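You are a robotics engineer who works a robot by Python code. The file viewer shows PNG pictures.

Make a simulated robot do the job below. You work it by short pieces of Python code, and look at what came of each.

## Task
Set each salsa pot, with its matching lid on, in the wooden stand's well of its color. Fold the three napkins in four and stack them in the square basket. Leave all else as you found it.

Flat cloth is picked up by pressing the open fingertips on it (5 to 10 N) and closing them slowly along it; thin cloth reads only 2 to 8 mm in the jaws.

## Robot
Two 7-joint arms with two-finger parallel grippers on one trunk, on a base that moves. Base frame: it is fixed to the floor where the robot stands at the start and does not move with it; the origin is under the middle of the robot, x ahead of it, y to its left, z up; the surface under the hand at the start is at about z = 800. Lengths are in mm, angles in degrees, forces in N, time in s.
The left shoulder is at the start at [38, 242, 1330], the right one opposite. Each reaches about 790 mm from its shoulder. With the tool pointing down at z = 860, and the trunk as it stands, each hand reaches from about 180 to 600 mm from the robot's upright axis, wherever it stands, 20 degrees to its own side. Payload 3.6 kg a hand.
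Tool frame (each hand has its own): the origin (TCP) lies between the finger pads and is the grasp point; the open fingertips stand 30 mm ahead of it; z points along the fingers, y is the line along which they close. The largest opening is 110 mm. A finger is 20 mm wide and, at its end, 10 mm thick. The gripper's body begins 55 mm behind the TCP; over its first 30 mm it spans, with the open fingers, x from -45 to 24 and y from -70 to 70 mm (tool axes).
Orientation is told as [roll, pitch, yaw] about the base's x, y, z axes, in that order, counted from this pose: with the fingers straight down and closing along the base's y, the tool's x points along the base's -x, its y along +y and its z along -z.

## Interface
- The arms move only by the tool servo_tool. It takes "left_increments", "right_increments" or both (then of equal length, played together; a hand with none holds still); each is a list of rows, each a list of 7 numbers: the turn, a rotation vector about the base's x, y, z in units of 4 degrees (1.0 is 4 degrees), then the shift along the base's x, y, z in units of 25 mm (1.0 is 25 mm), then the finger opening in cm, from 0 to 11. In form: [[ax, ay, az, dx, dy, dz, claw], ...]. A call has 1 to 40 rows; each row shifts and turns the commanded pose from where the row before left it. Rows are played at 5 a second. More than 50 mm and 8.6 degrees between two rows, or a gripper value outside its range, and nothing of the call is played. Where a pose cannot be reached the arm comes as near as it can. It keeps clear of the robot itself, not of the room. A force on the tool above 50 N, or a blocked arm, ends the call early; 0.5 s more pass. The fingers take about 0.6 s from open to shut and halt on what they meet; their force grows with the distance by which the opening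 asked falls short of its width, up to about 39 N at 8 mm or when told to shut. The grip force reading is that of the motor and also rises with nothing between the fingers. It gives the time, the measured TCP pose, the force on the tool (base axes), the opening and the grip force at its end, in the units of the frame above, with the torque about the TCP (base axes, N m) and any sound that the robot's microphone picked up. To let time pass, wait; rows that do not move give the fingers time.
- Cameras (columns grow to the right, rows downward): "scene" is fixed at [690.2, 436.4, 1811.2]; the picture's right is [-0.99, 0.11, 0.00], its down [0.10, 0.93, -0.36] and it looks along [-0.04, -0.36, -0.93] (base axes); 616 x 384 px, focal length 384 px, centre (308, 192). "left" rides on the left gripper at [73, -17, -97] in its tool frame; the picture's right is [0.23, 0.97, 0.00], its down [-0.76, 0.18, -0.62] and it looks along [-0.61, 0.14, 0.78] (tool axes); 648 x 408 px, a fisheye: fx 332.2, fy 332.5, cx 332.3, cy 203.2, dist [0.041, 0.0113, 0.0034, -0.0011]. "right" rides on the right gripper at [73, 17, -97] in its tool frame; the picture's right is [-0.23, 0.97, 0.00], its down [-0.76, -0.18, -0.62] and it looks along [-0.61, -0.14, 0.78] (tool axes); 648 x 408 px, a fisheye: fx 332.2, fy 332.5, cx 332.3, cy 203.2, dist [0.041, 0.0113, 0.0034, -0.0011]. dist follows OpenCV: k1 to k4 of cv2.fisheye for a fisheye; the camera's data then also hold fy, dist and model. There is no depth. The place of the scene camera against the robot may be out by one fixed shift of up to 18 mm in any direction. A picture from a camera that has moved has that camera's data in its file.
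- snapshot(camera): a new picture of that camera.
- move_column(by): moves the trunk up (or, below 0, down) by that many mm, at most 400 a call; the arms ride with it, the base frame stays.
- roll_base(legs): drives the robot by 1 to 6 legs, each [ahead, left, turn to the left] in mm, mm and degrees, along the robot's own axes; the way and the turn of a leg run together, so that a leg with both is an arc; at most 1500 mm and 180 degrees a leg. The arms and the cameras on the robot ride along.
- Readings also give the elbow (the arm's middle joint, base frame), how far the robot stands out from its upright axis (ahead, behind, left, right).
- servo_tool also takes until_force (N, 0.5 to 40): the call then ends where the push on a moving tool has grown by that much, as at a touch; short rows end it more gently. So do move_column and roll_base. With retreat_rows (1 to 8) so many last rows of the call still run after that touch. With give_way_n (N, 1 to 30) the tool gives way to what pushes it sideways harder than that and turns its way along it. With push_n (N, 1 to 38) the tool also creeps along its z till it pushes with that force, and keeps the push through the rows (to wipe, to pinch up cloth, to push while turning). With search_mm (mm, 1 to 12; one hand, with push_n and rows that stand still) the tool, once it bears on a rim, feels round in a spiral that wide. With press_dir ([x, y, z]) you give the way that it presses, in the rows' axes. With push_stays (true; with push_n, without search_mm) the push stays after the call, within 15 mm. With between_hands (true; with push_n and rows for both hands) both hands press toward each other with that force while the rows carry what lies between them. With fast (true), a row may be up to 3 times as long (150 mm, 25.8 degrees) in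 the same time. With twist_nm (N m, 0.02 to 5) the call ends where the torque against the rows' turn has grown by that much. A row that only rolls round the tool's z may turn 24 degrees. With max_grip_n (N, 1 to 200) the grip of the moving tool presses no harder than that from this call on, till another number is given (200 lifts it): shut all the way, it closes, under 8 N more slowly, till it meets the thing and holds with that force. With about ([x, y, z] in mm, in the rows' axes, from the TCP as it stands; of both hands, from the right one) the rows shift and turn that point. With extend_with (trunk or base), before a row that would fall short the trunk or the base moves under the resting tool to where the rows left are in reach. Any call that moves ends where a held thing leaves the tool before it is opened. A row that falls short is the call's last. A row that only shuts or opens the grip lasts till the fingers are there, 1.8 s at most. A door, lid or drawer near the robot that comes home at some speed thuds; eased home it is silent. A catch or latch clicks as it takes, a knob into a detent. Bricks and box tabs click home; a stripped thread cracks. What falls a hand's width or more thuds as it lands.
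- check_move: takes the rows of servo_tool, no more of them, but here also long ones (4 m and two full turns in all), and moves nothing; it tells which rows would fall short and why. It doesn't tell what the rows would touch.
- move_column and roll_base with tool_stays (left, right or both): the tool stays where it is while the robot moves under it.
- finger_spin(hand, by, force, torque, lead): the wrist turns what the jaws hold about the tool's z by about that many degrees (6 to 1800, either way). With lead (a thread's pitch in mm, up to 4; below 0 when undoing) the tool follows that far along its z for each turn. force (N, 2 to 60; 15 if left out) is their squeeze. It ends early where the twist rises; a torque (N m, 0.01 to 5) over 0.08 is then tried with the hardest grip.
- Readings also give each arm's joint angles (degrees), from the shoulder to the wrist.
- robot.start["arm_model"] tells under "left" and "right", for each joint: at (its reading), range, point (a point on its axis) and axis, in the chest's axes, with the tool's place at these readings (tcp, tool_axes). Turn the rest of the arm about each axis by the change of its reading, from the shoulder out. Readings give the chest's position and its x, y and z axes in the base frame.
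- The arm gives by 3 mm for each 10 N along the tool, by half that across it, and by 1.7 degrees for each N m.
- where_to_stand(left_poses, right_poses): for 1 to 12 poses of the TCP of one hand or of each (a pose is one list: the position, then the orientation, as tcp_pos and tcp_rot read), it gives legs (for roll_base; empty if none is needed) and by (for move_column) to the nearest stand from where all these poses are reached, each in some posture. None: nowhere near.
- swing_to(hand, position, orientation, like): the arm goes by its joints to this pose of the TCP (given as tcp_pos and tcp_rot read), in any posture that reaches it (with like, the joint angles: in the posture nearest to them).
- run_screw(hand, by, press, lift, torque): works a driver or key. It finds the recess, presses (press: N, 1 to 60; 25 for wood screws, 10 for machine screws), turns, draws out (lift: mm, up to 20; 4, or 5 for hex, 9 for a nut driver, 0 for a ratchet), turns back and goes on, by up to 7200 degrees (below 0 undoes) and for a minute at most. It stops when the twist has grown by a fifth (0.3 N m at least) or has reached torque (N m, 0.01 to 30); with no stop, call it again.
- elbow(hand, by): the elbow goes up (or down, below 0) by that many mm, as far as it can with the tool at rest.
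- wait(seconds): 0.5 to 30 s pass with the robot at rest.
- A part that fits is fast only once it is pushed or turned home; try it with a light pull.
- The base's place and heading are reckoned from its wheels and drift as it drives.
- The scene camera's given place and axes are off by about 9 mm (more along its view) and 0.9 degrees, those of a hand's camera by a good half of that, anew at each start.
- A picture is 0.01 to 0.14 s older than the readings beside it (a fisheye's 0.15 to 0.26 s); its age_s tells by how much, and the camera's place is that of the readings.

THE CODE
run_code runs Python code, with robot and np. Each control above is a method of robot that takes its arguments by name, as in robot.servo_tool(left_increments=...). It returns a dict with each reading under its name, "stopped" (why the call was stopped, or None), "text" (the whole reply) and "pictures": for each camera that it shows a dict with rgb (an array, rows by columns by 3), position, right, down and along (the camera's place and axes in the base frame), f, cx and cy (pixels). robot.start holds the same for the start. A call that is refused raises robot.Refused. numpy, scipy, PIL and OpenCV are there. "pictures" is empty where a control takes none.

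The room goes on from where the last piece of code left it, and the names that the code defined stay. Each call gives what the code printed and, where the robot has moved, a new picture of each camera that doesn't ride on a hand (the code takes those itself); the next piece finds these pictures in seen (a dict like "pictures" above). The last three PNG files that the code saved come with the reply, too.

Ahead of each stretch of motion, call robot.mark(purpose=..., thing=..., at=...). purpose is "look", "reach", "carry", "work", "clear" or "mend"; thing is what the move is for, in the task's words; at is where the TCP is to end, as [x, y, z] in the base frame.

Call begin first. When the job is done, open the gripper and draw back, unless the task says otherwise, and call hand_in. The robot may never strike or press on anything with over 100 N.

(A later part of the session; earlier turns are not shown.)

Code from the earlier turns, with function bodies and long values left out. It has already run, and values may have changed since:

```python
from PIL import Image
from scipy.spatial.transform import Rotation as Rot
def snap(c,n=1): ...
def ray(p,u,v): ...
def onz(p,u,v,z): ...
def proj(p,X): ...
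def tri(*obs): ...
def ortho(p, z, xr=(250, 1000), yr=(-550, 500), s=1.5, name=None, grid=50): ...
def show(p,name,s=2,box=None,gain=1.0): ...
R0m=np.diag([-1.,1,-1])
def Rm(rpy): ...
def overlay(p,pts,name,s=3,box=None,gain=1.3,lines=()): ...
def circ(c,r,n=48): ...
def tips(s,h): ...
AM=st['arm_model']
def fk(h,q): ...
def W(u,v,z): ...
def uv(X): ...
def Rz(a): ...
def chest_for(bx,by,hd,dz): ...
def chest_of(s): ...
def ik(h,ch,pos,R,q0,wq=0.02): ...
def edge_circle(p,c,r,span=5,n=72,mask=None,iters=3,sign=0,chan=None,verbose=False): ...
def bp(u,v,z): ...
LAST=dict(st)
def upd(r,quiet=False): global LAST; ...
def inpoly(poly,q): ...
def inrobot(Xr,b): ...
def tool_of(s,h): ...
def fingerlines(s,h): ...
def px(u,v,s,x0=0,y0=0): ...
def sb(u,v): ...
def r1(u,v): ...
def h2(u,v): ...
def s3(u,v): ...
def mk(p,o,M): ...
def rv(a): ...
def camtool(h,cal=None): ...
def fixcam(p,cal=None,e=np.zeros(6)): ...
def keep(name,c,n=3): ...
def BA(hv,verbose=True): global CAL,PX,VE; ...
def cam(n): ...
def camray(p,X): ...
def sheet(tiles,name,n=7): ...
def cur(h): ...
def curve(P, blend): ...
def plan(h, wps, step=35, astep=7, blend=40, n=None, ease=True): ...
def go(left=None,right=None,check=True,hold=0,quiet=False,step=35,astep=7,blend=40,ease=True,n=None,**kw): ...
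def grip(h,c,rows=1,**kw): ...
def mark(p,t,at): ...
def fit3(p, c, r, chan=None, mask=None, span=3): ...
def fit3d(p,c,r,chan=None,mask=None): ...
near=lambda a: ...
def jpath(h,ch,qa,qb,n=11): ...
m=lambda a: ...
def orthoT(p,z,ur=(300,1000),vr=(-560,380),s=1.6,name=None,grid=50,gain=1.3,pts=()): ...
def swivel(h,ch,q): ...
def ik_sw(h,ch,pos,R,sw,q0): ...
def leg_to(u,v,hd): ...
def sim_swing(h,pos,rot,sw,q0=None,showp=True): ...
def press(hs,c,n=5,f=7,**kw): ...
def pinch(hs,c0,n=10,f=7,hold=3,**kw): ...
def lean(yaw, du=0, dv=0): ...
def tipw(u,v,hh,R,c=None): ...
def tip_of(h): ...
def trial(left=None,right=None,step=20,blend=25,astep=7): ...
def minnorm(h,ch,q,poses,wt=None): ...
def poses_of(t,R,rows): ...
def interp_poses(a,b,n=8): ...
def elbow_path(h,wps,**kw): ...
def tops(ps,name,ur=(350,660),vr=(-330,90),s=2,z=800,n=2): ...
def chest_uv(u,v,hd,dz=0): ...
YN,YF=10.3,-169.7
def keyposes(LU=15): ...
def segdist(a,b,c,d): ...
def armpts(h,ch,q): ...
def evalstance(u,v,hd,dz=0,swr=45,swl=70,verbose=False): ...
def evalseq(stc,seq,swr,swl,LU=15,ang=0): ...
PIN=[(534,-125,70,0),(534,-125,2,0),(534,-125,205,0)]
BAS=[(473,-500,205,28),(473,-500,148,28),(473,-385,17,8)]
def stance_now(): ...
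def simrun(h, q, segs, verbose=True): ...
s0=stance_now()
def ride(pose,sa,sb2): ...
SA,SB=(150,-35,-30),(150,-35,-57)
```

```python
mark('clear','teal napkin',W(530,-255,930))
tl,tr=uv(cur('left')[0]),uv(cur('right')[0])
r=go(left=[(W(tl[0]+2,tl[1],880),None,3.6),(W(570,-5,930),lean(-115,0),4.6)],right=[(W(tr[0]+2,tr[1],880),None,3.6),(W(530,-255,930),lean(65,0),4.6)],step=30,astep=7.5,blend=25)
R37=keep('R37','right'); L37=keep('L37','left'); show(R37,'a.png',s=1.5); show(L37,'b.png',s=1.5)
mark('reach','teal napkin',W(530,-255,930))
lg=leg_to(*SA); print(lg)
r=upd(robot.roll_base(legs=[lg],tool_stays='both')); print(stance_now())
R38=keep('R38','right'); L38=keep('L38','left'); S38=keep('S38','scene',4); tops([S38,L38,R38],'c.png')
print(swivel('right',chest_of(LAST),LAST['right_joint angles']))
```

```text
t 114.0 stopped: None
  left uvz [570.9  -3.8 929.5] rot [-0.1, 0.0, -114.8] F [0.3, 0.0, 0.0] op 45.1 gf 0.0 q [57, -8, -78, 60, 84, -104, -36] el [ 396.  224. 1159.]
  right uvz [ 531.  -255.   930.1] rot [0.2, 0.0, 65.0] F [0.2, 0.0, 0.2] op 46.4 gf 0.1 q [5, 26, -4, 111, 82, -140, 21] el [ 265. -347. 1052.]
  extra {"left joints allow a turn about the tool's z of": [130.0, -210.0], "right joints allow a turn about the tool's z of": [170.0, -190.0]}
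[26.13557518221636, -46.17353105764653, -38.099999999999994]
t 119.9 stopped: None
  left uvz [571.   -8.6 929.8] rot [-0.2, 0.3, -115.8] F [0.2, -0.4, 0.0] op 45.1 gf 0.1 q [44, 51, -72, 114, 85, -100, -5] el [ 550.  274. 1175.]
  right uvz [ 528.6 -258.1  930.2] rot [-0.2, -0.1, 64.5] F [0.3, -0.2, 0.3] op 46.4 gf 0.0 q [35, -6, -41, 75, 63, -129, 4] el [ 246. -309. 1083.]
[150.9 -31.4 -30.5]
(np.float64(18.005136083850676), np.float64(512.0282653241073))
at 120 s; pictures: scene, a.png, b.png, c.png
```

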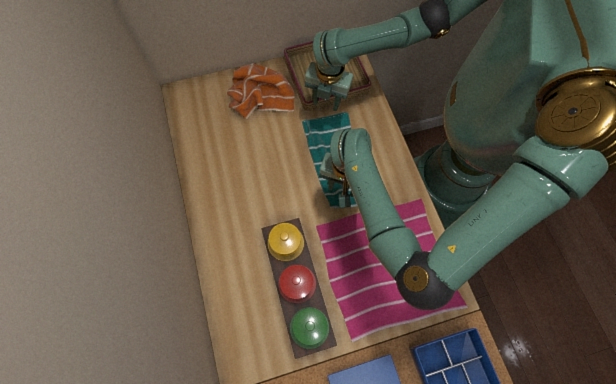

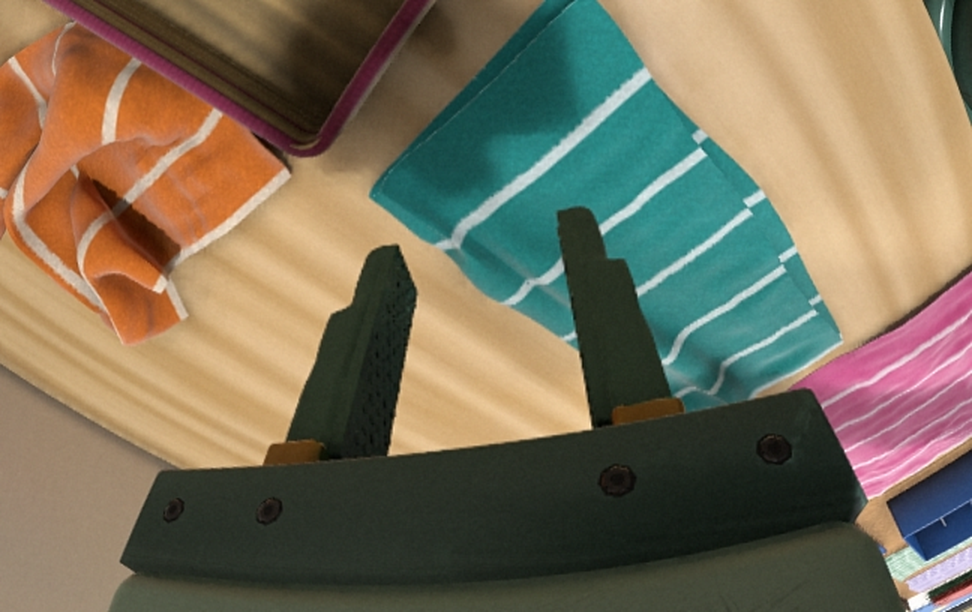

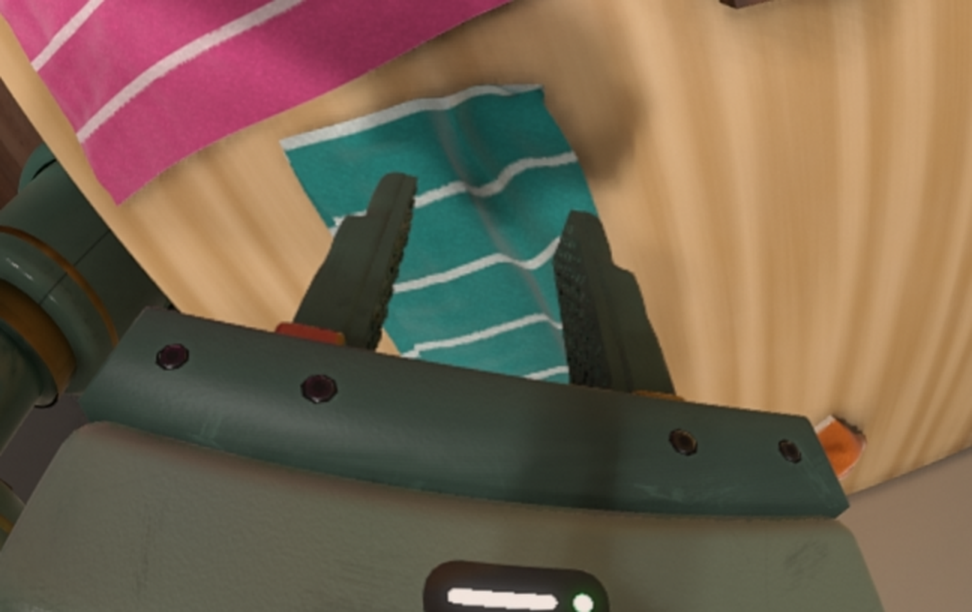

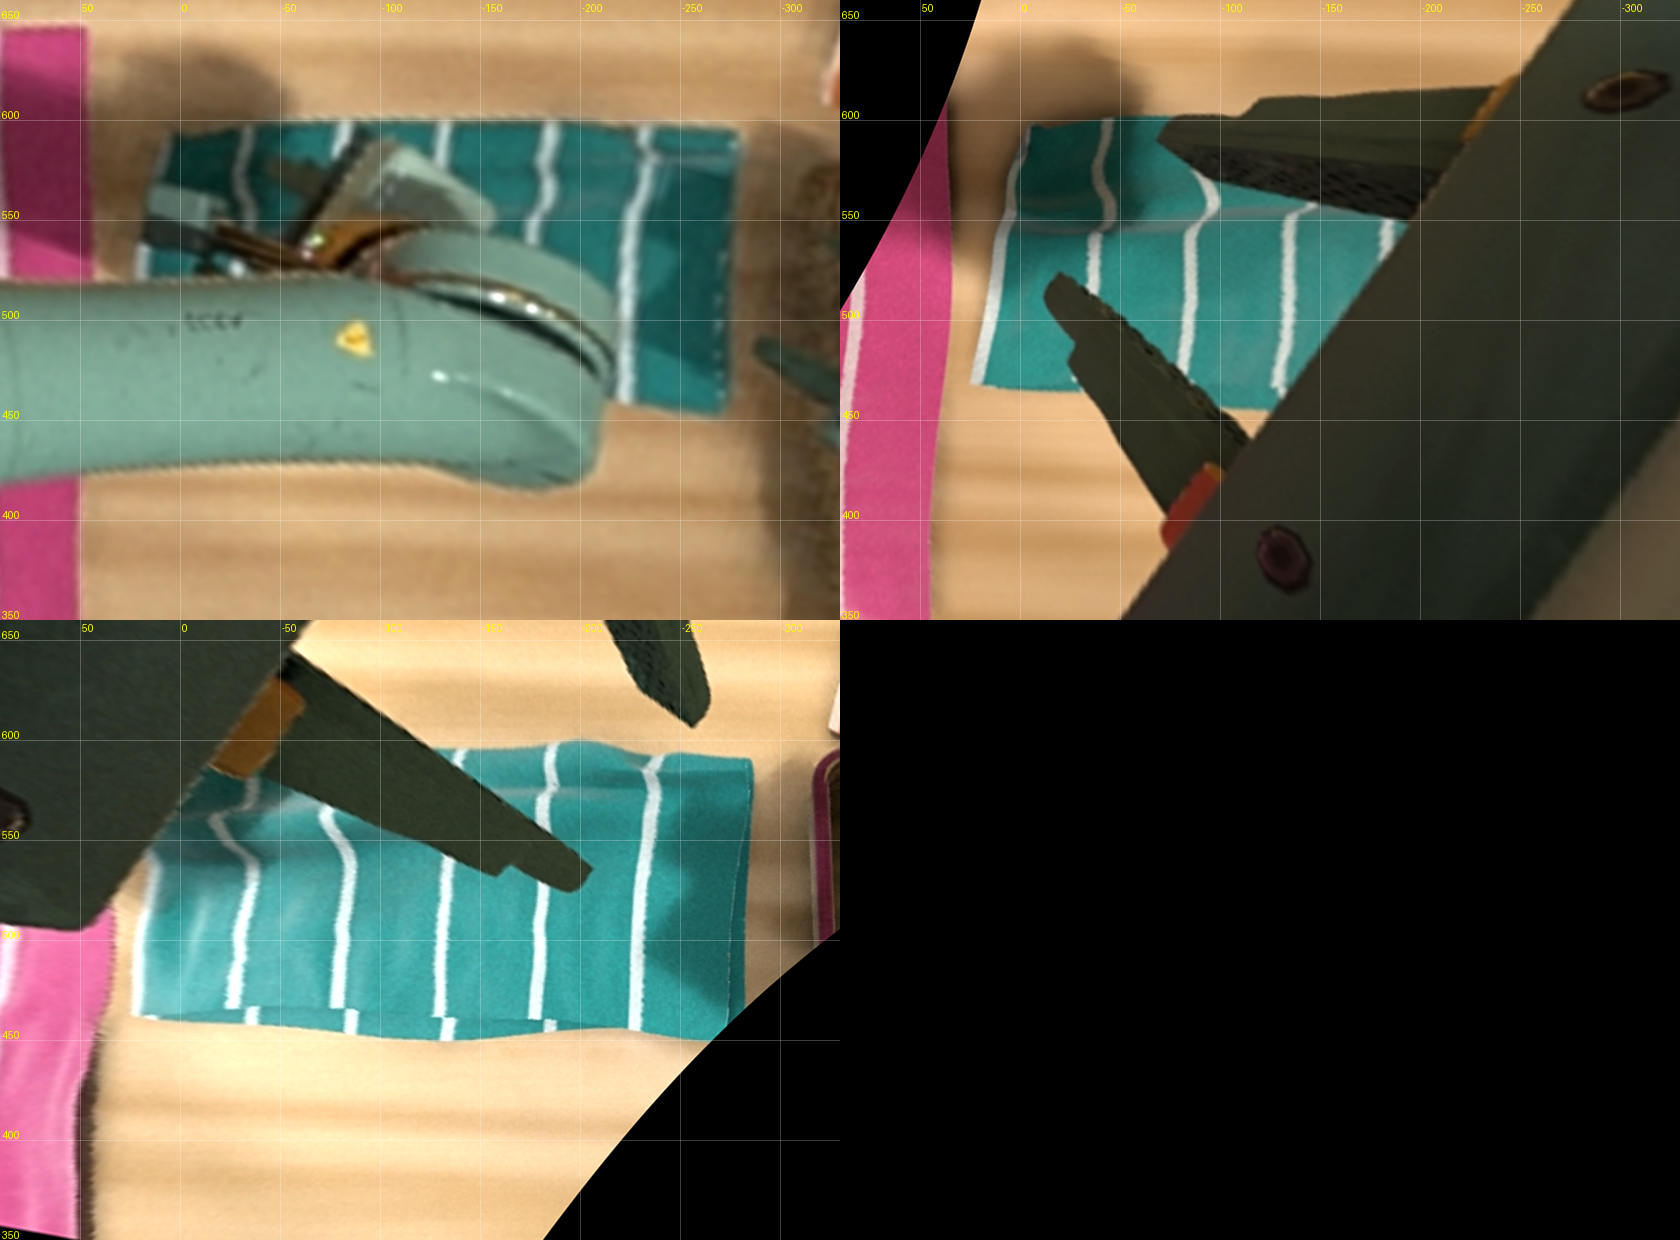

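```python
def rpy(R): return Rot.from_matrix(R@R0m).as_euler('xyz',degrees=True).tolist()
RN,RF=lean(YN,-15),lean(YF,15)
pr=tipw(484,-131,70,RN)[0]; pl=tipw(582,-134,70,RF)[0]
q=sim_swing('right',pr,rpy(RN),52,q0=LAST['right_joint angles'])
SAn=stance_now()
segs=[(SAn,(pr,RN))]+[(SAn,tipw(484,-131,hh,RN)[:2]) for hh in(2,205)]; segs+=[(SB,ride(segs[-1][1],SAn,SB))]+[(SB,tipw(uc-48,v,hh,lean(YN,-15,dv))[:2]) for uc,v,hh,dv in BAS]
simrun('right',q,segs)
```

```text
right [ 44.2   3.2 -86.1  91.2  59.6 -99.3  86.5] 0.0 [ 247. -357. 1099.]
[[ 528. -258.  931.    0.  245. -309. 1083.]
 [ 535. -237.  937.    5.  247. -317. 1086.]
 [ 535. -214.  938.    9.  248. -324. 1088.]
 [ 530. -191.  934.   11.  248. -332. 1091.]
 [ 518. -169.  926.   14.  248. -340. 1093.]
 [ 500. -148.  914.   15.  248. -348. 1096.]
 [ 476. -131.  899.   15.  247. -357. 1099.]]
  right [ 476. -131.  831.] err 0 margin 24 min elv -354 [ 41   1 -90  79  51 -85  79] [ 238. -339. 1084.]
  right [ 476. -131. 1034.] err 0 margin 25 min elv -372 [  55    2  -78  107   86 -127  106] [ 285. -372. 1143.]
  right [ 397. -269. 1034.] err 0 margin 25 min elv -401 [  55    2  -78  107   86 -127  106] [ 118. -400. 1142.]
  right [ 418. -486. 1031.] err 0 margin 27 min elv -446 [  62   12  -76   89   63 -106   47] [  85. -446. 1178.]
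  right [ 418. -486.  974.] err 0 margin 34 min elv -444 [ 58  11 -79  83  55 -96  44] [  84. -434. 1159.]
  right [ 417. -381.  846.] err 0 margin 28 min elv -427 [ 47   5 -82  70  56 -76  35] [  92. -382. 1109.]
at 120 s; pictures: none, as the robot has not moved
```

```python
mark('reach','teal napkin',tipw(484,-131,2,RN)[0])
r=upd(robot.swing_to(hand='right',position=pr.tolist(),orientation=rpy(RN),like=q.tolist()))
mark('reach','teal napkin',tipw(582,-134,2,RF)[0])
wl=[tipw(610,-60,90,lean(-150,10),4.6),tipw(582,-134,45,RF,4.6)]; wr=[tipw(484,-131,45,RN,4.6)]
print(trial(wl,wr,step=30))
r=go(left=wl,right=wr,step=30,astep=7.5)
R39=keep('R39','right'); L39=keep('L39','left'); S39=keep('S39','scene',2); show(R39,'a.png',s=1.5); show(L39,'b.png',s=1.5); tops([L39,R39],'c.png',z=802,ur=(420,640))
```

```text
t 121.9 stopped: None
  left uvz [571.   -8.3 929.7] rot [-0.2, 0.3, -115.7] F [0.4, -0.1, 0.1] op 45.1 gf 0.0 q [44, 51, -72, 114, 85, -100, -5] el [ 550.  274. 1175.]
  right uvz [ 476.9 -130.8  899.4] rot [0.0, -15.0, 10.3] F [0.3, -0.4, 0.5] op 46.4 gf 0.0 q [43, 3, -85, 91, 59, -100, 86] el [ 244. -354. 1095.]
(10, 'every row is in reach')
t 124.2 stopped: None
  left uvz [ 589.2 -133.5  873.7] rot [-0.2, -15.1, -169.8] F [0.0, -0.2, 0.2] op 45.1 gf 0.0 q [49, 24, -70, 72, 97, -99, -77] el [ 547.  129. 1134.]
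  right uvz [ 475.9 -130.5  873.6] rot [0.0, -15.0, 10.4] F [0.3, -0.5, 0.2] op 46.4 gf 0.1 q [41, 3, -86, 87, 55, -95, 83] el [ 239. -348. 1089.]
  extra {"left joints allow a turn about the tool's z of": [90.0, -250.0], "right joints allow a turn about the tool's z of": [110.0, -280.0]}
at 124 s; pictures: scene, a.png, b.png, c.png
```

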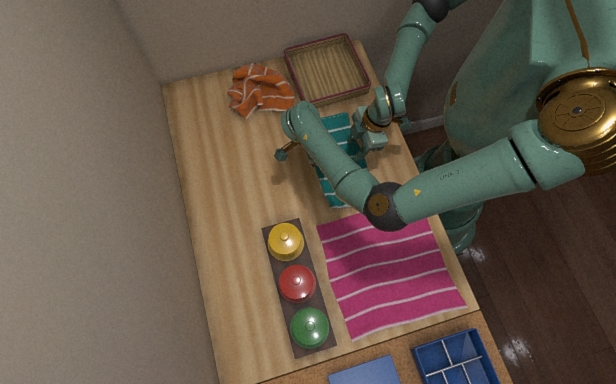

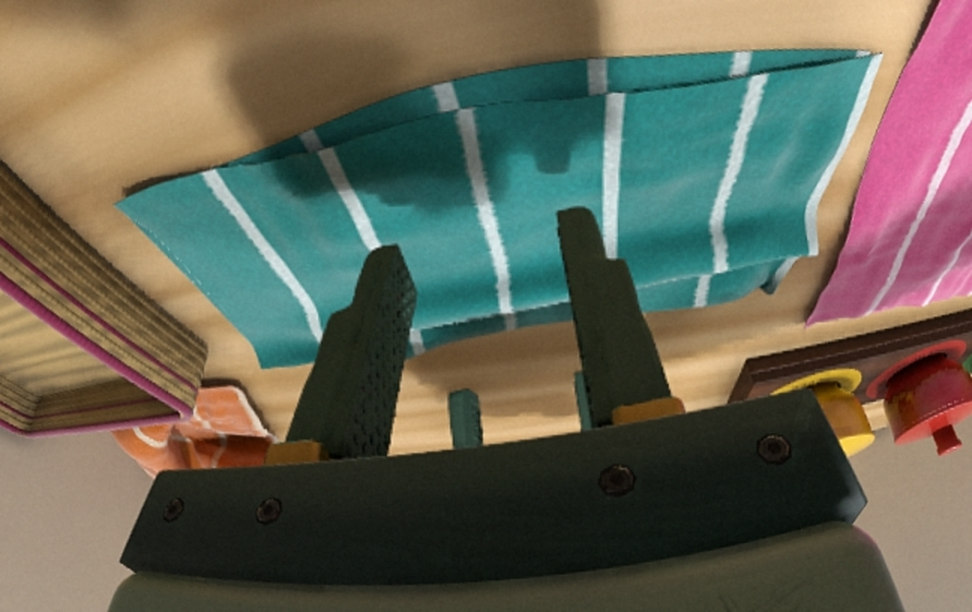

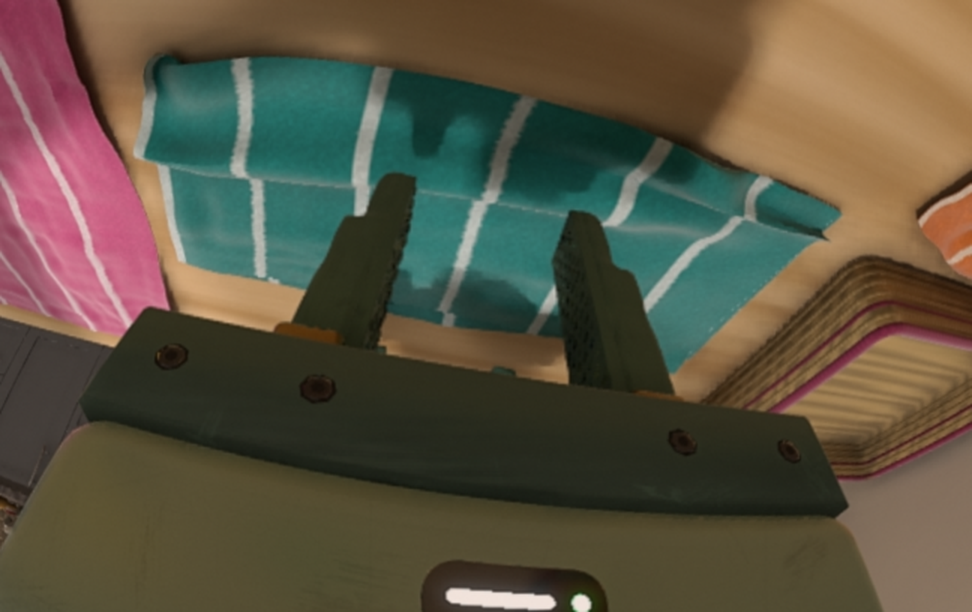

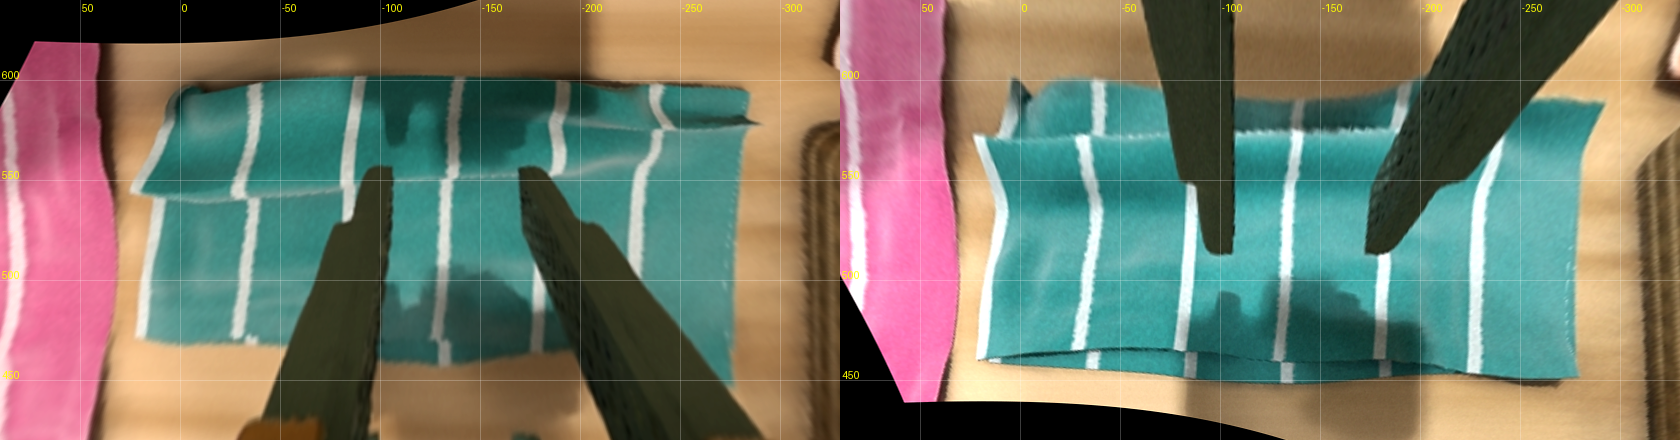

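```python
mark('work','teal napkin',tipw(484,-131,3,RN)[0])
r=go(left=[tipw(583,-136,10,RF,4.6)],right=[tipw(483,-131,10,RN,4.6)],step=20)
r=press(['left','right'],4.6,n=6,press_dir=[0,0,-1])
print(tip_of('left'),tip_of('right'))
R40=keep('R40','right',1); L40=keep('L40','left',1)
r=pinch(['left','right'],4.6,press_dir=[0,0,-1])
R41=keep('R41','right',2); L41=keep('L41','left',2); S41=keep('S41','scene',2)
def quad(ps,name,s=1.3,gain=1.3,n=2):
    sheet([Image.fromarray(np.clip(p['rgb']*gain,0,255).astype(np.uint8)).resize((int(648*s),int(408*s)),Image.LANCZOS) for p in ps],name,n)
quad([R40,L40,R41,L41],'a.png')
```

```text
t 125.2 stopped: None
  left uvz [ 591.  -135.9  839.2] rot [0.4, -15.0, -169.9] F [0.2, -0.3, 0.2] op 45.1 gf 0.0 q [47, 20, -69, 64, 93, -94, -84] el [ 535.  116. 1122.]
  right uvz [ 474.6 -131.   839. ] rot [0.0, -15.0, 10.4] F [0.3, -0.4, 0.2] op 46.4 gf 0.0 q [40, 2, -88, 81, 51, -87, 79] el [ 234. -339. 1082.]
  extra {"left joints allow a turn about the tool's z of": [80.0, -250.0], "right joints allow a turn about the tool's z of": [110.0, -280.0]}
t 126.6 stopped: None
  left uvz [ 591.3 -136.8  834.3] rot [0.2, -14.9, -169.9] F [-0.3, -0.2, 6.3] op 45.1 gf 0.0 q [47, 19, -69, 62, 92, -93, -85] el [ 532.  112. 1121.]
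  right uvz [ 474.7 -130.4  832.1] rot [0.1, -15.1, 10.4] F [-0.3, -1.4, 10.0] op 46.4 gf 0.1 q [39, 1, -88, 79, 50, -86, 78] el [ 234. -337. 1081.]
  extra {'left_mean force': [0.38, 0.16, 4.09], 'right_mean force': [0.44, -0.88, 3.36], "left joints allow a turn about the tool's z of": [80.0, -250.0], "right joints allow a turn about the tool's z of": [110.0, -280.0]}
[('left', [0.18, 0.05, -0.01]), ('right', [0.11, 0.11, 0.05])]
[ 583.5 -136.9  805.3] [ 482.6 -130.3  803.1]
t 131.4 stopped: None
  left uvz [ 591.1 -137.   834.2] rot [0.3, -15.0, -169.6] F [-0.7, -0.2, 5.7] op 1.9 gf 38.8 q [47, 19, -69, 62, 93, -93, -85] el [ 533.  112. 1121.]
  right uvz [ 474.8 -130.6  832.1] rot [0.3, -15.0, 10.2] F [0.0, -0.3, 9.4] op 9.0 gf 35.9 q [39, 1, -87, 79, 50, -86, 78] el [ 232. -337. 1081.]
  extra {'left_mean force': [-0.26, 0.42, 6.91], 'right_mean force': [0.43, -0.3, 6.91], "left joints allow a turn about the tool's z of": [80.0, -250.0], "right joints allow a turn about the tool's z of": [110.0, -280.0]}
at 131 s; pictures: scene, a.png
```

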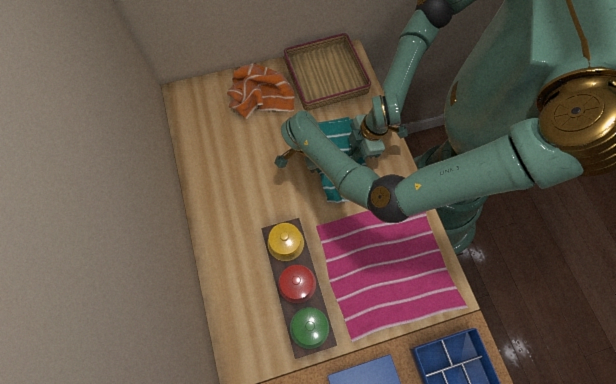

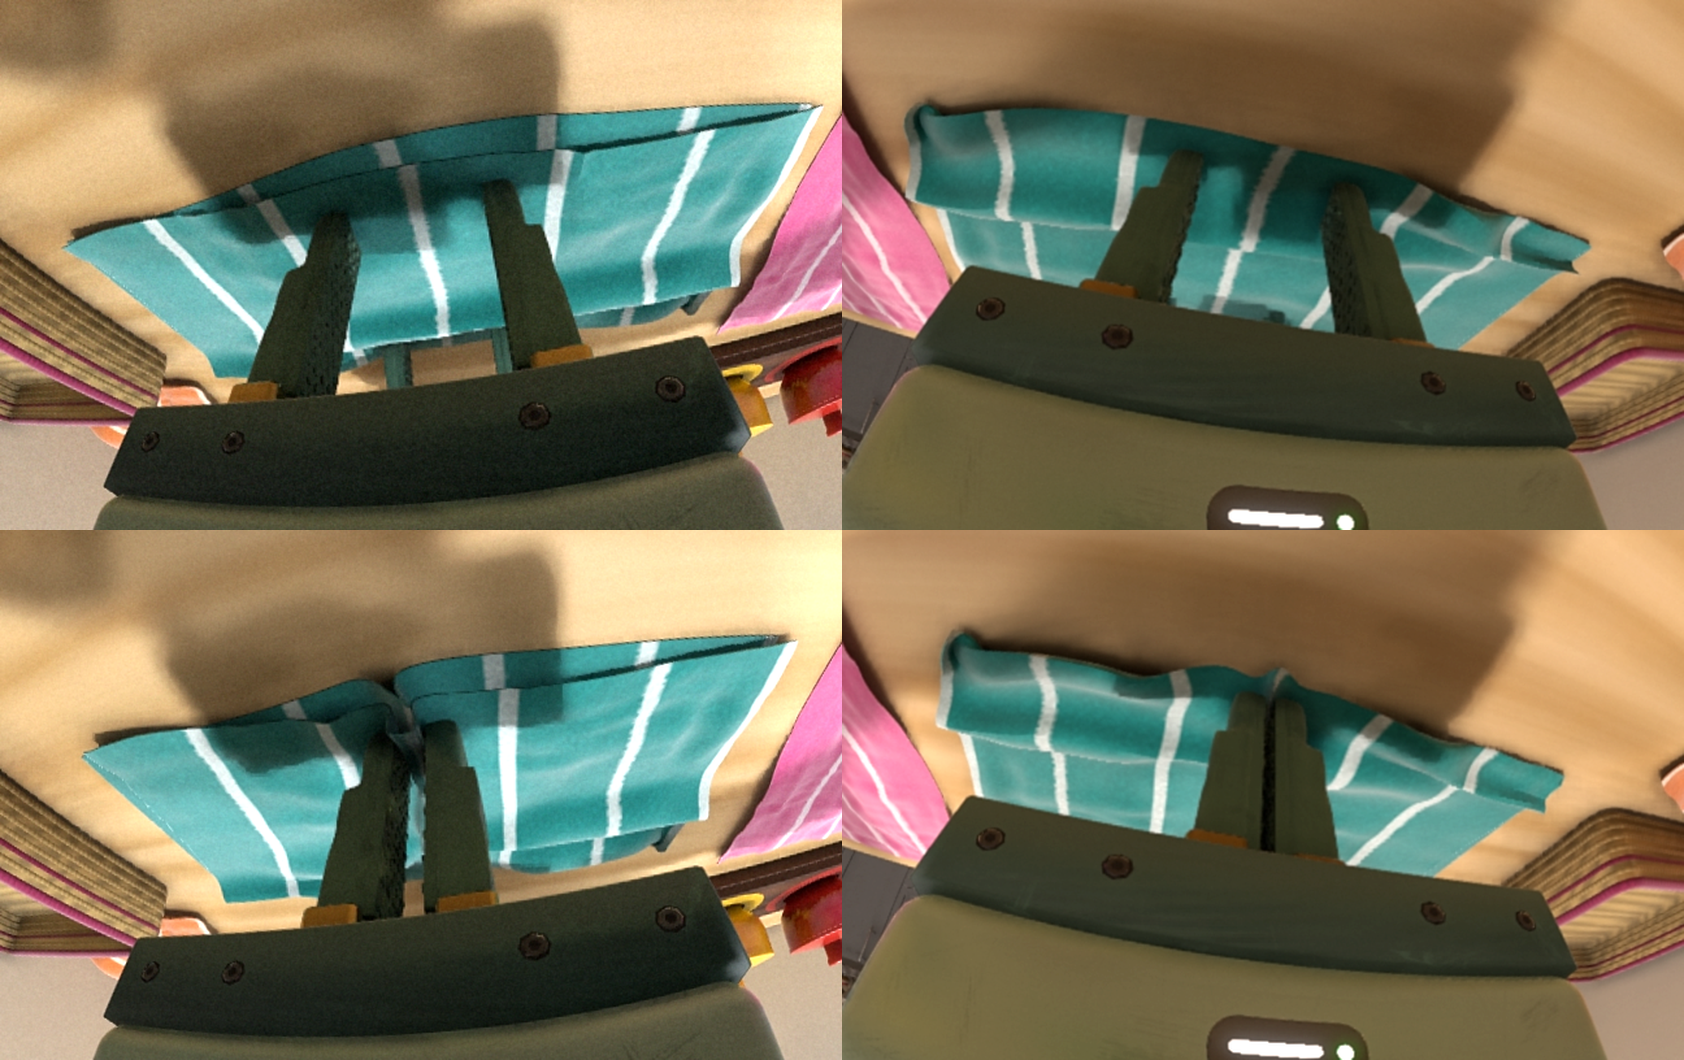

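```python
tl,tr=tip_of('left'),tip_of('right')
wl=[tipw(tl[0],tl[1],200,RF)]; wr=[tipw(tr[0],tr[1],198,RN)]
mark('work','teal napkin',wr[-1][0])
r=go(left=wl,right=wr,step=16,hold=2)
R42=keep('R42','right',2); L42=keep('L42','left',2); S42=keep('S42','scene',3)
quad([R42,L42],'a.png'); show(S42,'b.png',s=6,box=(250,30,450,230),gain=1.5)
```

```text
t 134.7 stopped: None
  left uvz [ 591.4 -136.3 1026.4] rot [-0.1, -14.7, -169.7] F [0.4, -0.2, -0.3] op 1.9 gf 39.0 q [64, 32, -72, 92, 119, -115, -55] el [ 593.  149. 1207.]
  right uvz [ 475.2 -131.8 1024.5] rot [0.1, -14.8, 10.3] F [0.3, -0.5, 0.4] op 9.0 gf 35.6 q [51, 2, -77, 106, 83, -128, 104] el [ 277. -367. 1130.]
  extra {'left_mean force': [0.25, -0.3, -0.14], 'right_mean force': [0.21, -0.48, 0.51], "left joints allow a turn about the tool's z of": [140.0, -270.0], "right joints allow a turn about the tool's z of": [70.0, -280.0]}
at 135 s; pictures: scene, a.png, b.png
```

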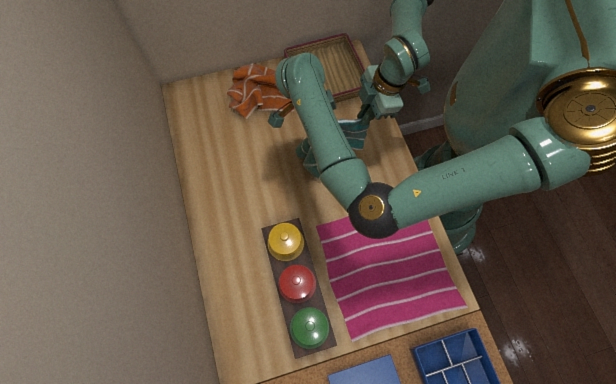

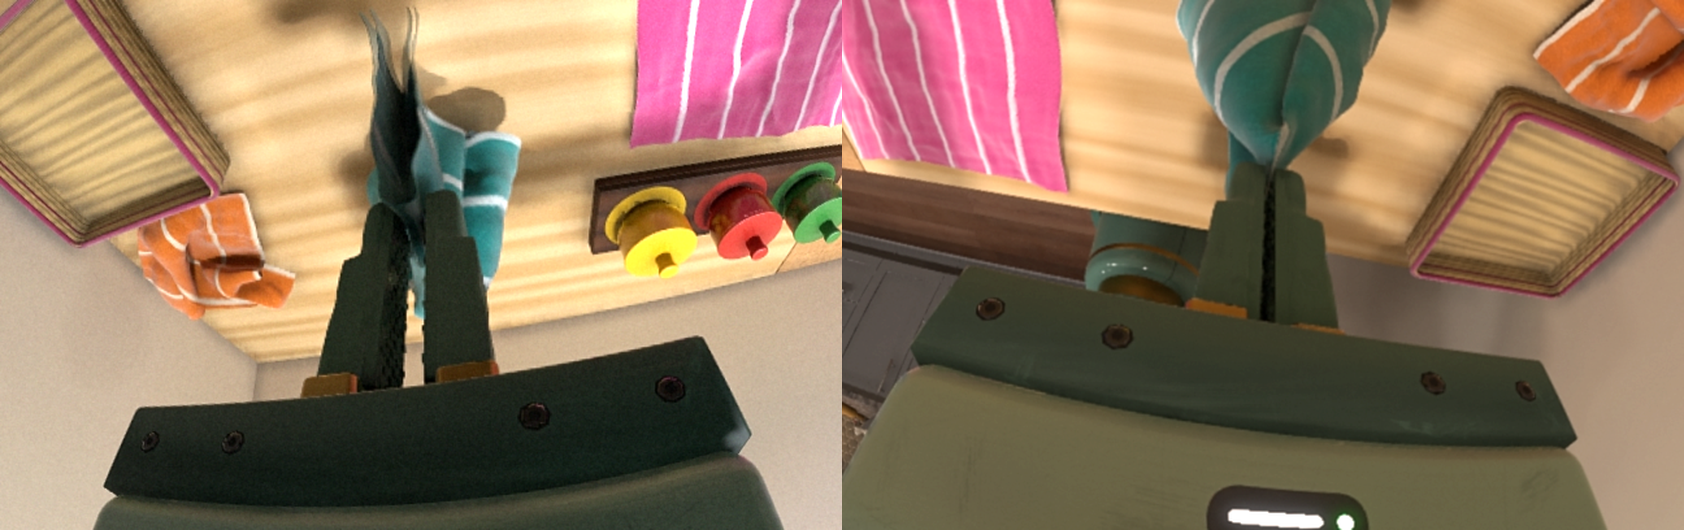

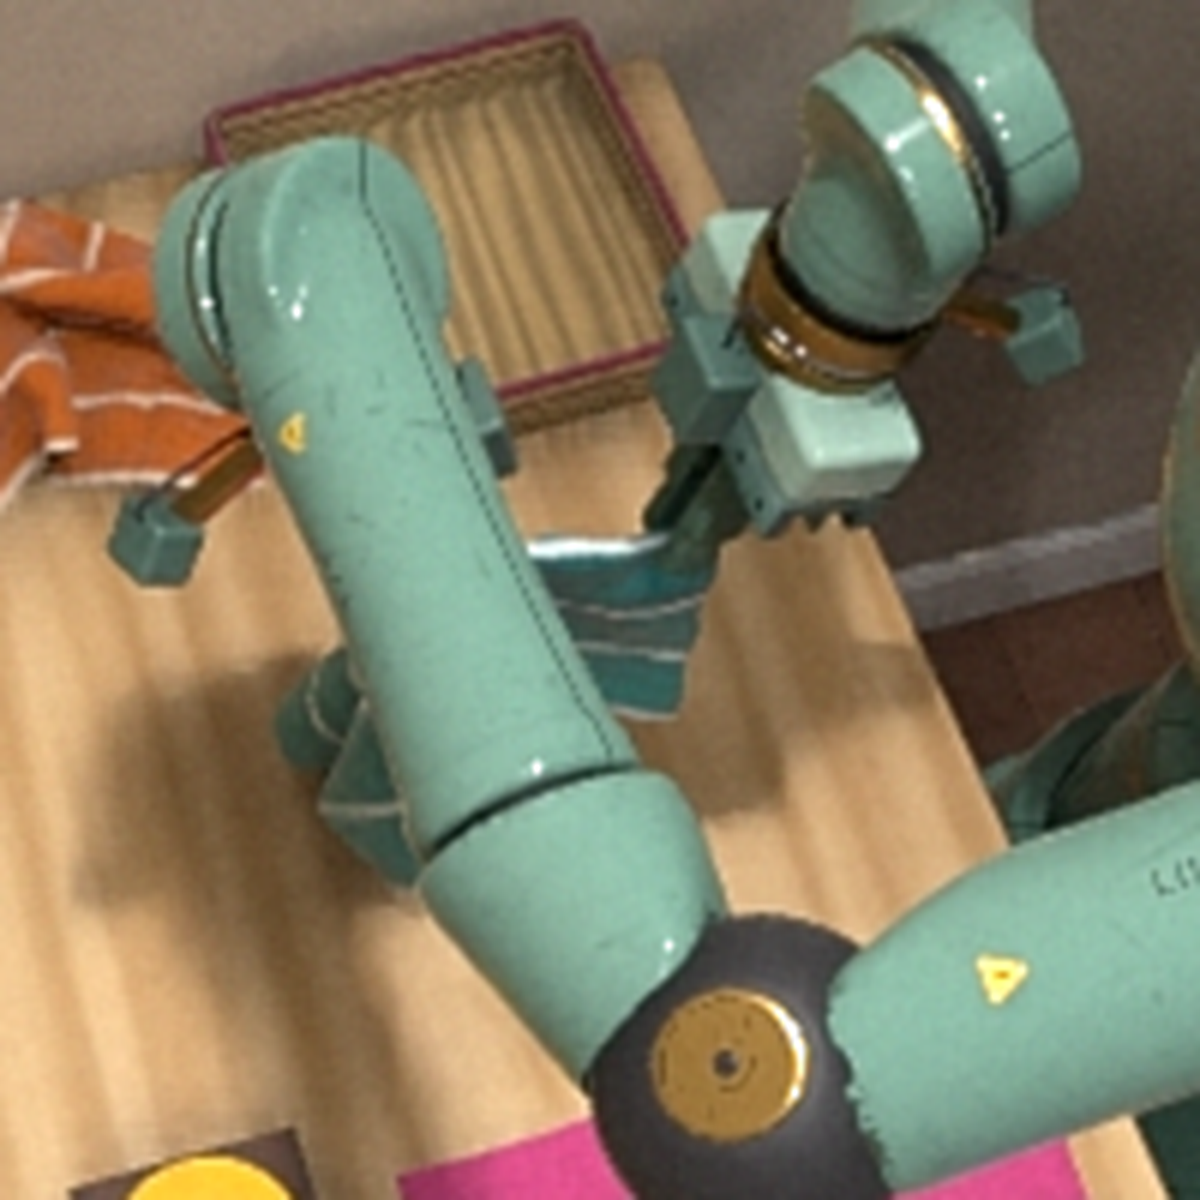

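```python
R42=keep('R42','right',5); L42=keep('L42','left',5)
show(R42,'a.png',s=5,box=(230,0,450,270),gain=1.5); show(L42,'b.png',s=6,box=(220,0,450,180),gain=2)
pr_,pl_,ps_=fixcam(R42),fixcam(L42),fixcam(S42)
for q in((320,805),(420,885),(278,730)):
    print(q,[ (uv(tri((pr_,*px(*a,1.3)),(ps_,*px(*q,6,250,30)))[0]).round(),tri((pr_,*px(*a,1.3)),(ps_,*px(*q,6,250,30)))[1]) for a in((520,137),(465,133))])
print('near corner',tri((pr_,*px(413,8,1.3)),(ps_,*px(680,712,6,250,30))),uv(tri((pr_,*px(413,8,1.3)),(ps_,*px(680,712,6,250,30)))[0]))
```

```text
(320, 805) [(array([616., -96., 828.]), [34.1, 34.1]), (array([ 620., -128.,  786.]), [19.0, 19.0])]
(420, 885) [(array([597., -74., 823.]), [4.8, 4.8]), (array([ 597., -103.,  790.]), [11.0, 11.0])]
(278, 730) [(array([ 617., -111.,  848.]), [52.8, 52.8]), (array([ 622., -144.,  805.]), [39.1, 39.1])]
near corner (array([477. , -37.7, 847. ]), [3.0, 3.0]) [ 462.6 -122.4  847. ]
at 135 s; pictures: a.png, b.png
```

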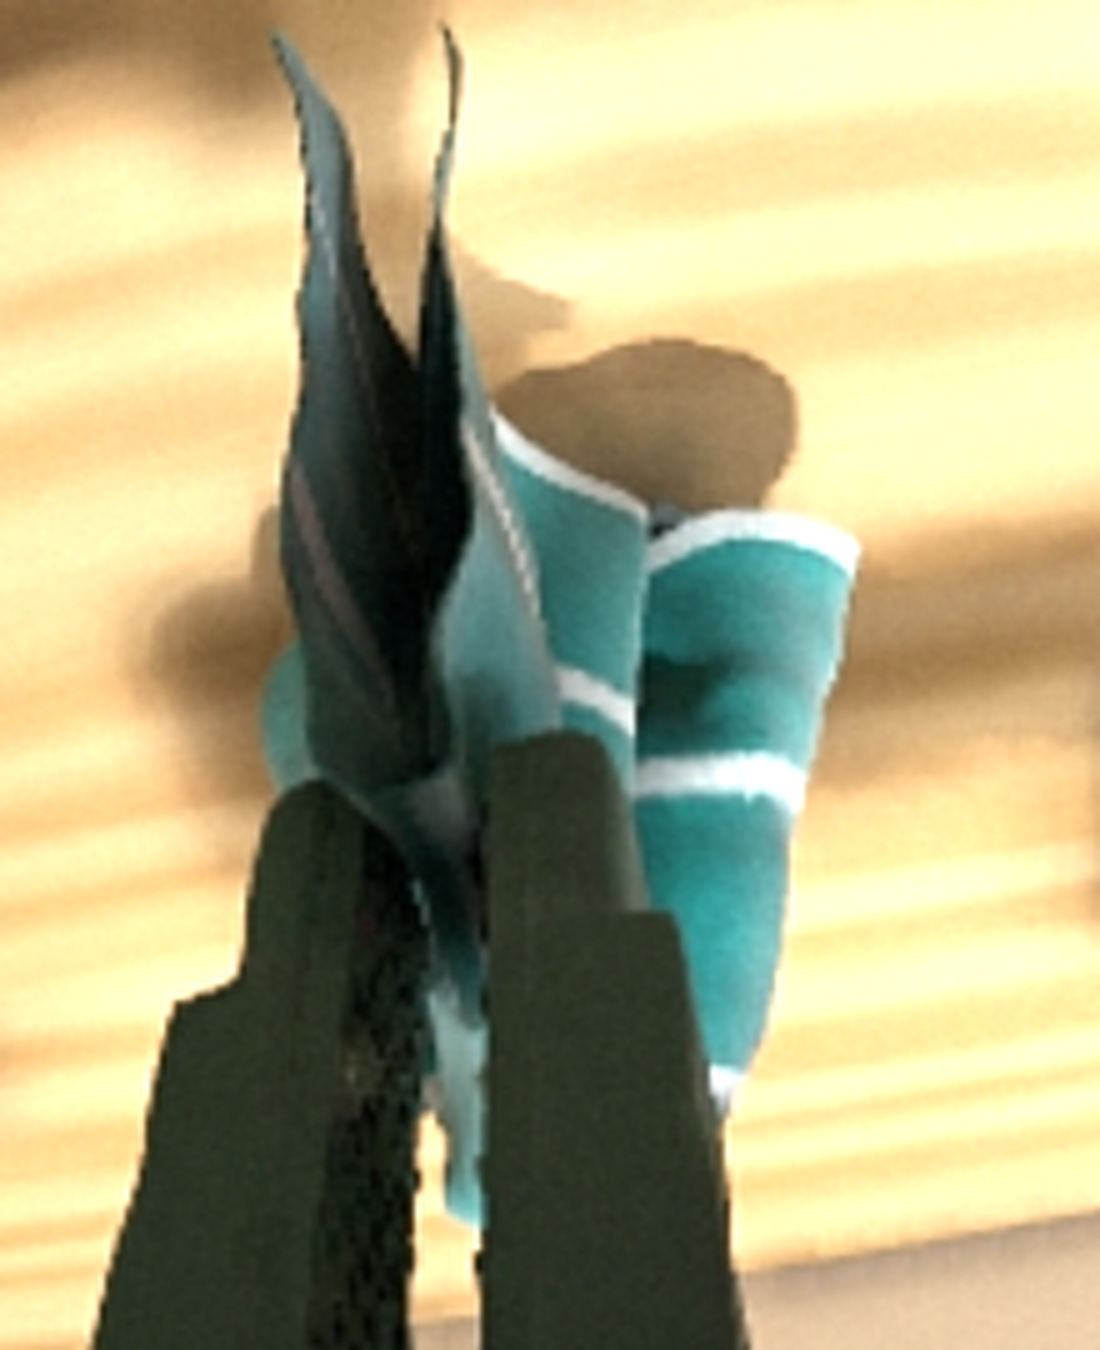

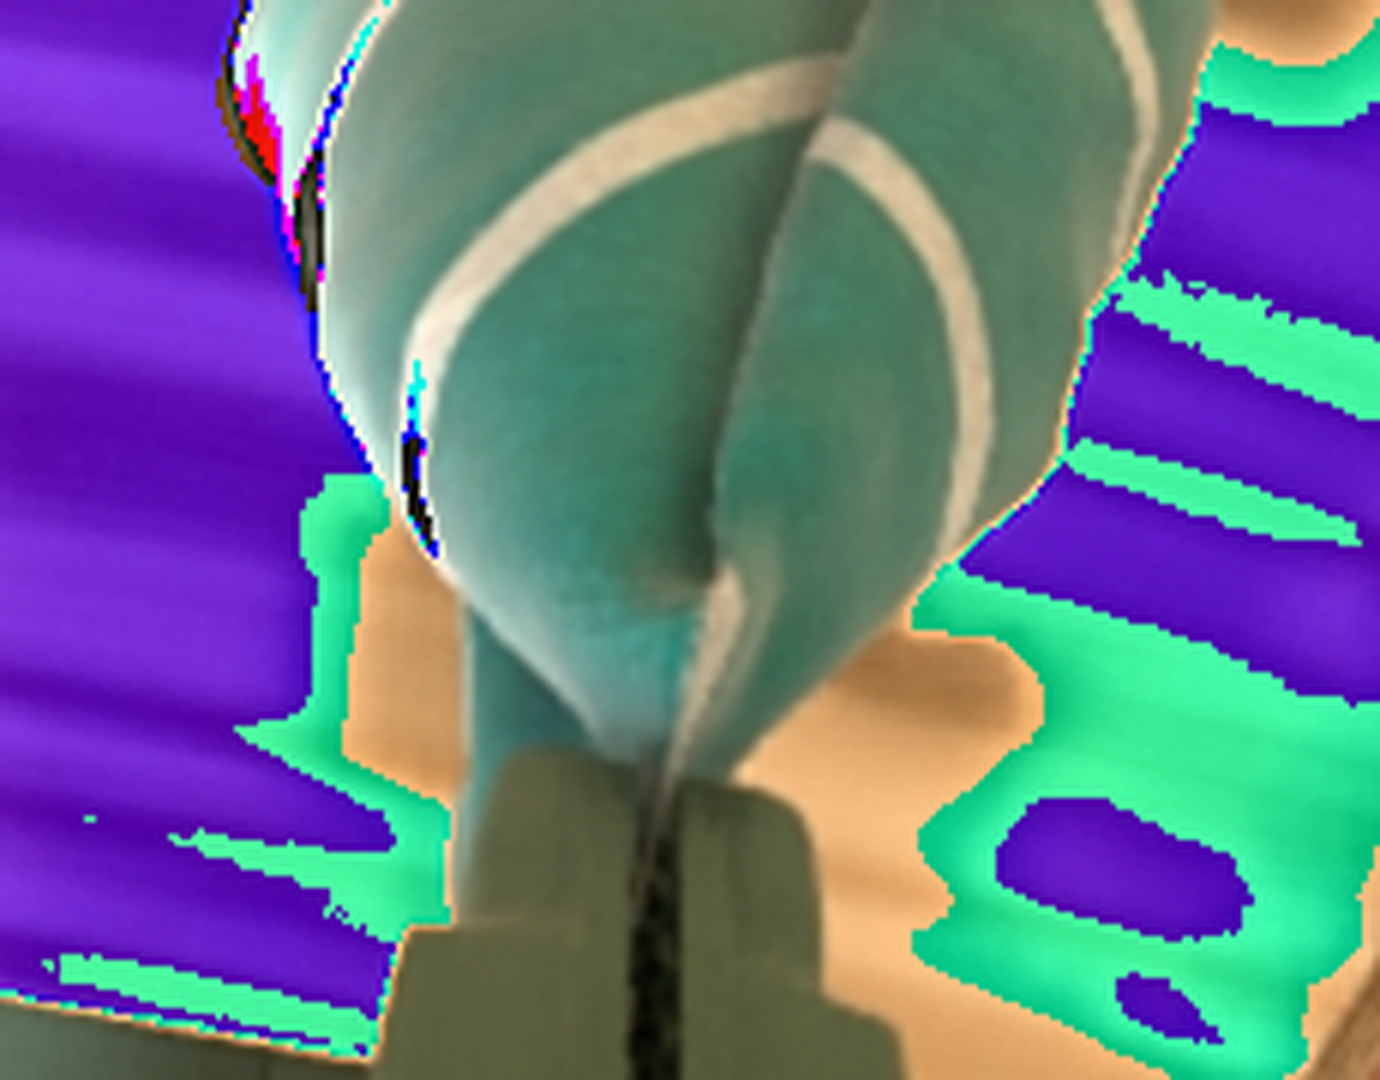

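```python
tl,tr=tip_of('left'),tip_of('right'); print(tl,tr); HS=(tl[0]-tr[0])/2; DV=(tl[1]-tr[1])/2
def pair(uc,v,hh,dv,rot=0,c=None,hs=None,dvv=None):
    hs=HS if hs is None else hs; dvv=DV if dvv is None else dvv
    out={}
    for h,sg,Y in(('right',-1,YN),('left',1,YF)):
        o=Rz(rot)@np.array([sg*hs,sg*dvv,0]); out[h]=tipw(uc+o[0],v+o[1],hh,Rz(rot)@lean(Y,sg*15,dv),c)
    return out
SAn=stance_now()
for SB in((150,-95,-60),(150,-80,-64),(150,-100,-55)):
  print(SB)
  for h in('right','left'):
    segs=[(SAn,cur(h)),(SAn,pair(474,-235,196,0,2.7)[h][:2]),(SB,pair(474,-235,196,0,2.7)[h][:2])]+[(SB,pair(474,v,hh,dv,2.7)[h][:2]) for v,hh,dv in((-380,118,4),(-450,68,13),(-488,20,17))]
    simrun(h,LAST[h+'_joint angles'],segs)
```

```text
[ 583.7 -136.3  997.4] [ 482.9 -131.7  995.5]
(150, -95, -60)
  right [ 416. -235. 1025.] err 0 margin 19 min elv -458 [  48   24  -71  125   86 -125   95] [ 196. -458. 1129.]
  right [ 416. -235. 1025.] err 0 margin 13 min elv -449 [  49  -10  -81  102   81 -123   77] [ 141. -398. 1123.]
  right [ 416. -378.  947.] err 0 margin 16 min elv -435 [  47    2  -76   89   68 -102   46] [  85. -435. 1112.]
  right [ 416. -444.  896.] err 0 margin 26 min elv -438 [ 47   3 -78  78  55 -88  37] [  80. -438. 1111.]
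  right [ 415. -480.  848.] err 0 margin 24 min elv -437 [ 47   1 -81  64  46 -75  30] [  88. -429. 1109.]
  left [ 532. -235. 1025.] err 0 margin 37 min elv 57 [  67   14  -75   82  116 -113  -46] [ 574.   57. 1201.]
  left [ 532. -235. 1025.] err 0 margin 18 min elv 39 [ 50  69 -66 126 110 -94 -37] [ 676.   39. 1245.]
  left [ 532. -377.  947.] err 0 margin 23 min elv -81 [ 51  42 -67  93 100 -91 -46] [ 638.  -81. 1171.]
  left [ 532. -443.  896.] err 0 margin 53 min elv -117 [ 47  31 -64  76  88 -77 -60] [ 601. -117. 1139.]
  left [ 532. -479.  848.] err 0 margin 44 min elv -150 [ 46  21 -62  58  84 -66 -74] [ 564. -150. 1122.]
(150, -80, -64)
  right [ 416. -235. 1025.] err 0 margin 19 min elv -458 [  48   24  -71  125   86 -125   95] [ 196. -458. 1129.]
  right [ 416. -235. 1025.] err 0 margin 11 min elv -446 [  49  -12  -81   99   81 -121   71] [ 127. -377. 1125.]
  right [ 416. -378.  947.] err 0 margin 14 min elv -408 [  48   -1  -75   84   68 -100   40] [  80. -408. 1116.]
  right [ 416. -444.  896.] err 0 margin 22 min elv -409 [ 48  -1 -78  72  55 -85  30] [  78. -409. 1116.]
  right [ 415. -480.  848.] err 0 margin 19 min elv -408 [ 48  -4 -81  56  47 -70  22] [  92. -399. 1116.]
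  left [ 532. -235. 1025.] err 0 margin 37 min elv 57 [  67   14  -75   82  116 -113  -46] [ 574.   57. 1201.]
  left [ 532. -235. 1025.] err 0 margin 17 min elv 34 [ 48  72 -65 127 109 -90 -36] [ 685.   34. 1255.]
  left [ 532. -377.  947.] err 0 margin 22 min elv -84 [ 50  45 -66  94 100 -89 -45] [ 646.  -84. 1177.]
  left [ 532. -443.  896.] err 0 margin 52 min elv -119 [ 47  34 -63  77  88 -75 -59] [ 610. -119. 1144.]
  left [ 532. -479.  848.] err 0 margin 48 min elv -151 [ 46  25 -62  59  84 -65 -73] [ 572. -151. 1125.]
(150, -100, -55)
  right [ 416. -235. 1025.] err 0 margin 19 min elv -458 [  48   24  -71  125   86 -125   95] [ 196. -458. 1129.]
  right [ 416. -235. 1025.] err 0 margin 16 min elv -451 [  49   -7  -81  105   82 -124   83] [ 156. -416. 1121.]
  right [ 416. -378.  947.] err 0 margin 19 min elv -458 [  47    7  -75   94   68 -103   52] [  92. -458. 1109.]
  right [ 416. -444.  896.] err 0 margin 31 min elv -461 [ 46   9 -77  84  55 -91  42] [  83. -461. 1107.]
  right [ 415. -480.  848.] err 0 margin 30 min elv -460 [ 46   7 -80  71  46 -78  36] [  88. -454. 1104.]
  left [ 532. -235. 1025.] err 0 margin 37 min elv 57 [  67   14  -75   82  116 -113  -46] [ 574.   57. 1201.]
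  left [ 532. -235. 1025.] err 0 margin 22 min elv 44 [ 53  62 -68 122 112 -98 -36] [ 664.   44. 1229.]
  left [ 532. -377.  947.] err 0 margin 27 min elv -78 [ 53  35 -68  89 100 -94 -48] [ 622.  -78. 1165.]
  left [ 532. -443.  896.] err 0 margin 47 min elv -116 [ 49  24 -64  71  88 -79 -63] [ 583. -116. 1136.]
  left [ 532. -479.  848.] err 0 margin 37 min elv -153 [ 49  14 -63  51  84 -67 -79] [ 543. -153. 1125.]
at 135 s; pictures: none, as the robot has not moved
```

```python
SB=(150,-78,-62)
def gop(ws,**kw): return go(left=[w['left'] for w in ws],right=[w['right'] for w in ws],**kw)
w=pair(473,-222,196,0,2.7); print(elbow_path('right',[w['right']]))
mark('carry','teal napkin',pair(474,-485,20,16,2.7)['right'][0])
r=gop([w],step=22)
r=upd(robot.roll_base(legs=[leg_to(*SB)],tool_stays='both')); print(stance_now(),tip_of('left'),tip_of('right'))
R43=keep('R43','right',3); L43=keep('L43','left',3); S43=keep('S43','scene',3)
quad([R43,L43],'a.png'); show(S43,'b.png',s=5,box=(220,0,460,200),gain=1.5)
sheet([orthoT(fixcam(p),841,ur=(330,610),vr=(-560,-280),s=2.6,gain=1.4,grid=20) for p in(R43,L43)],'c.png',2)
```

```text
(array([ 204., -451., 1128.]), array([  48.,   22.,  -73.,  125.,   85., -126.,   98.]), array([ 204., -451., 1128.]), array([  48.,   22.,  -73.,  125.,   85., -126.,   98.]))
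t 137.3 stopped: None
  left uvz [ 531.2 -222.  1024.9] rot [0.0, -15.0, -167.2] F [-0.1, -0.3, -0.3] op 1.9 gf 38.7 q [66, 17, -75, 85, 116, -112, -45] el [ 578.   70. 1202.]
  right uvz [ 414.6 -222.2 1025.2] rot [-0.4, -15.0, 12.8] F [0.6, -0.3, 0.3] op 9.0 gf 35.8 q [49, 22, -74, 125, 86, -126, 99] el [ 207. -451. 1130.]
  extra {"left joints allow a turn about the tool's z of": [150.0, -260.0], "right joints allow a turn about the tool's z of": [70.0, -270.0]}
t 142.8 stopped: None
  left uvz [ 529.2 -226.5 1024.6] rot [0.0, -15.2, -167.8] F [-0.4, -0.4, 0.0] op 1.9 gf 39.0 q [49, 71, -66, 127, 109, -91, -37] el [ 682.   42. 1254.]
  right uvz [ 412.9 -225.2 1024.4] rot [-0.5, -15.0, 12.3] F [0.5, -0.2, 0.2] op 9.0 gf 36.0 q [49, -11, -82, 100, 81, -122, 76] el [ 132. -380. 1127.]
[144.2 -81.  -62.5] [ 521.4 -226.7  995.6] [ 420.7 -225.1  995.4]
at 143 s; pictures: scene, a.png, b.png, c.png
```

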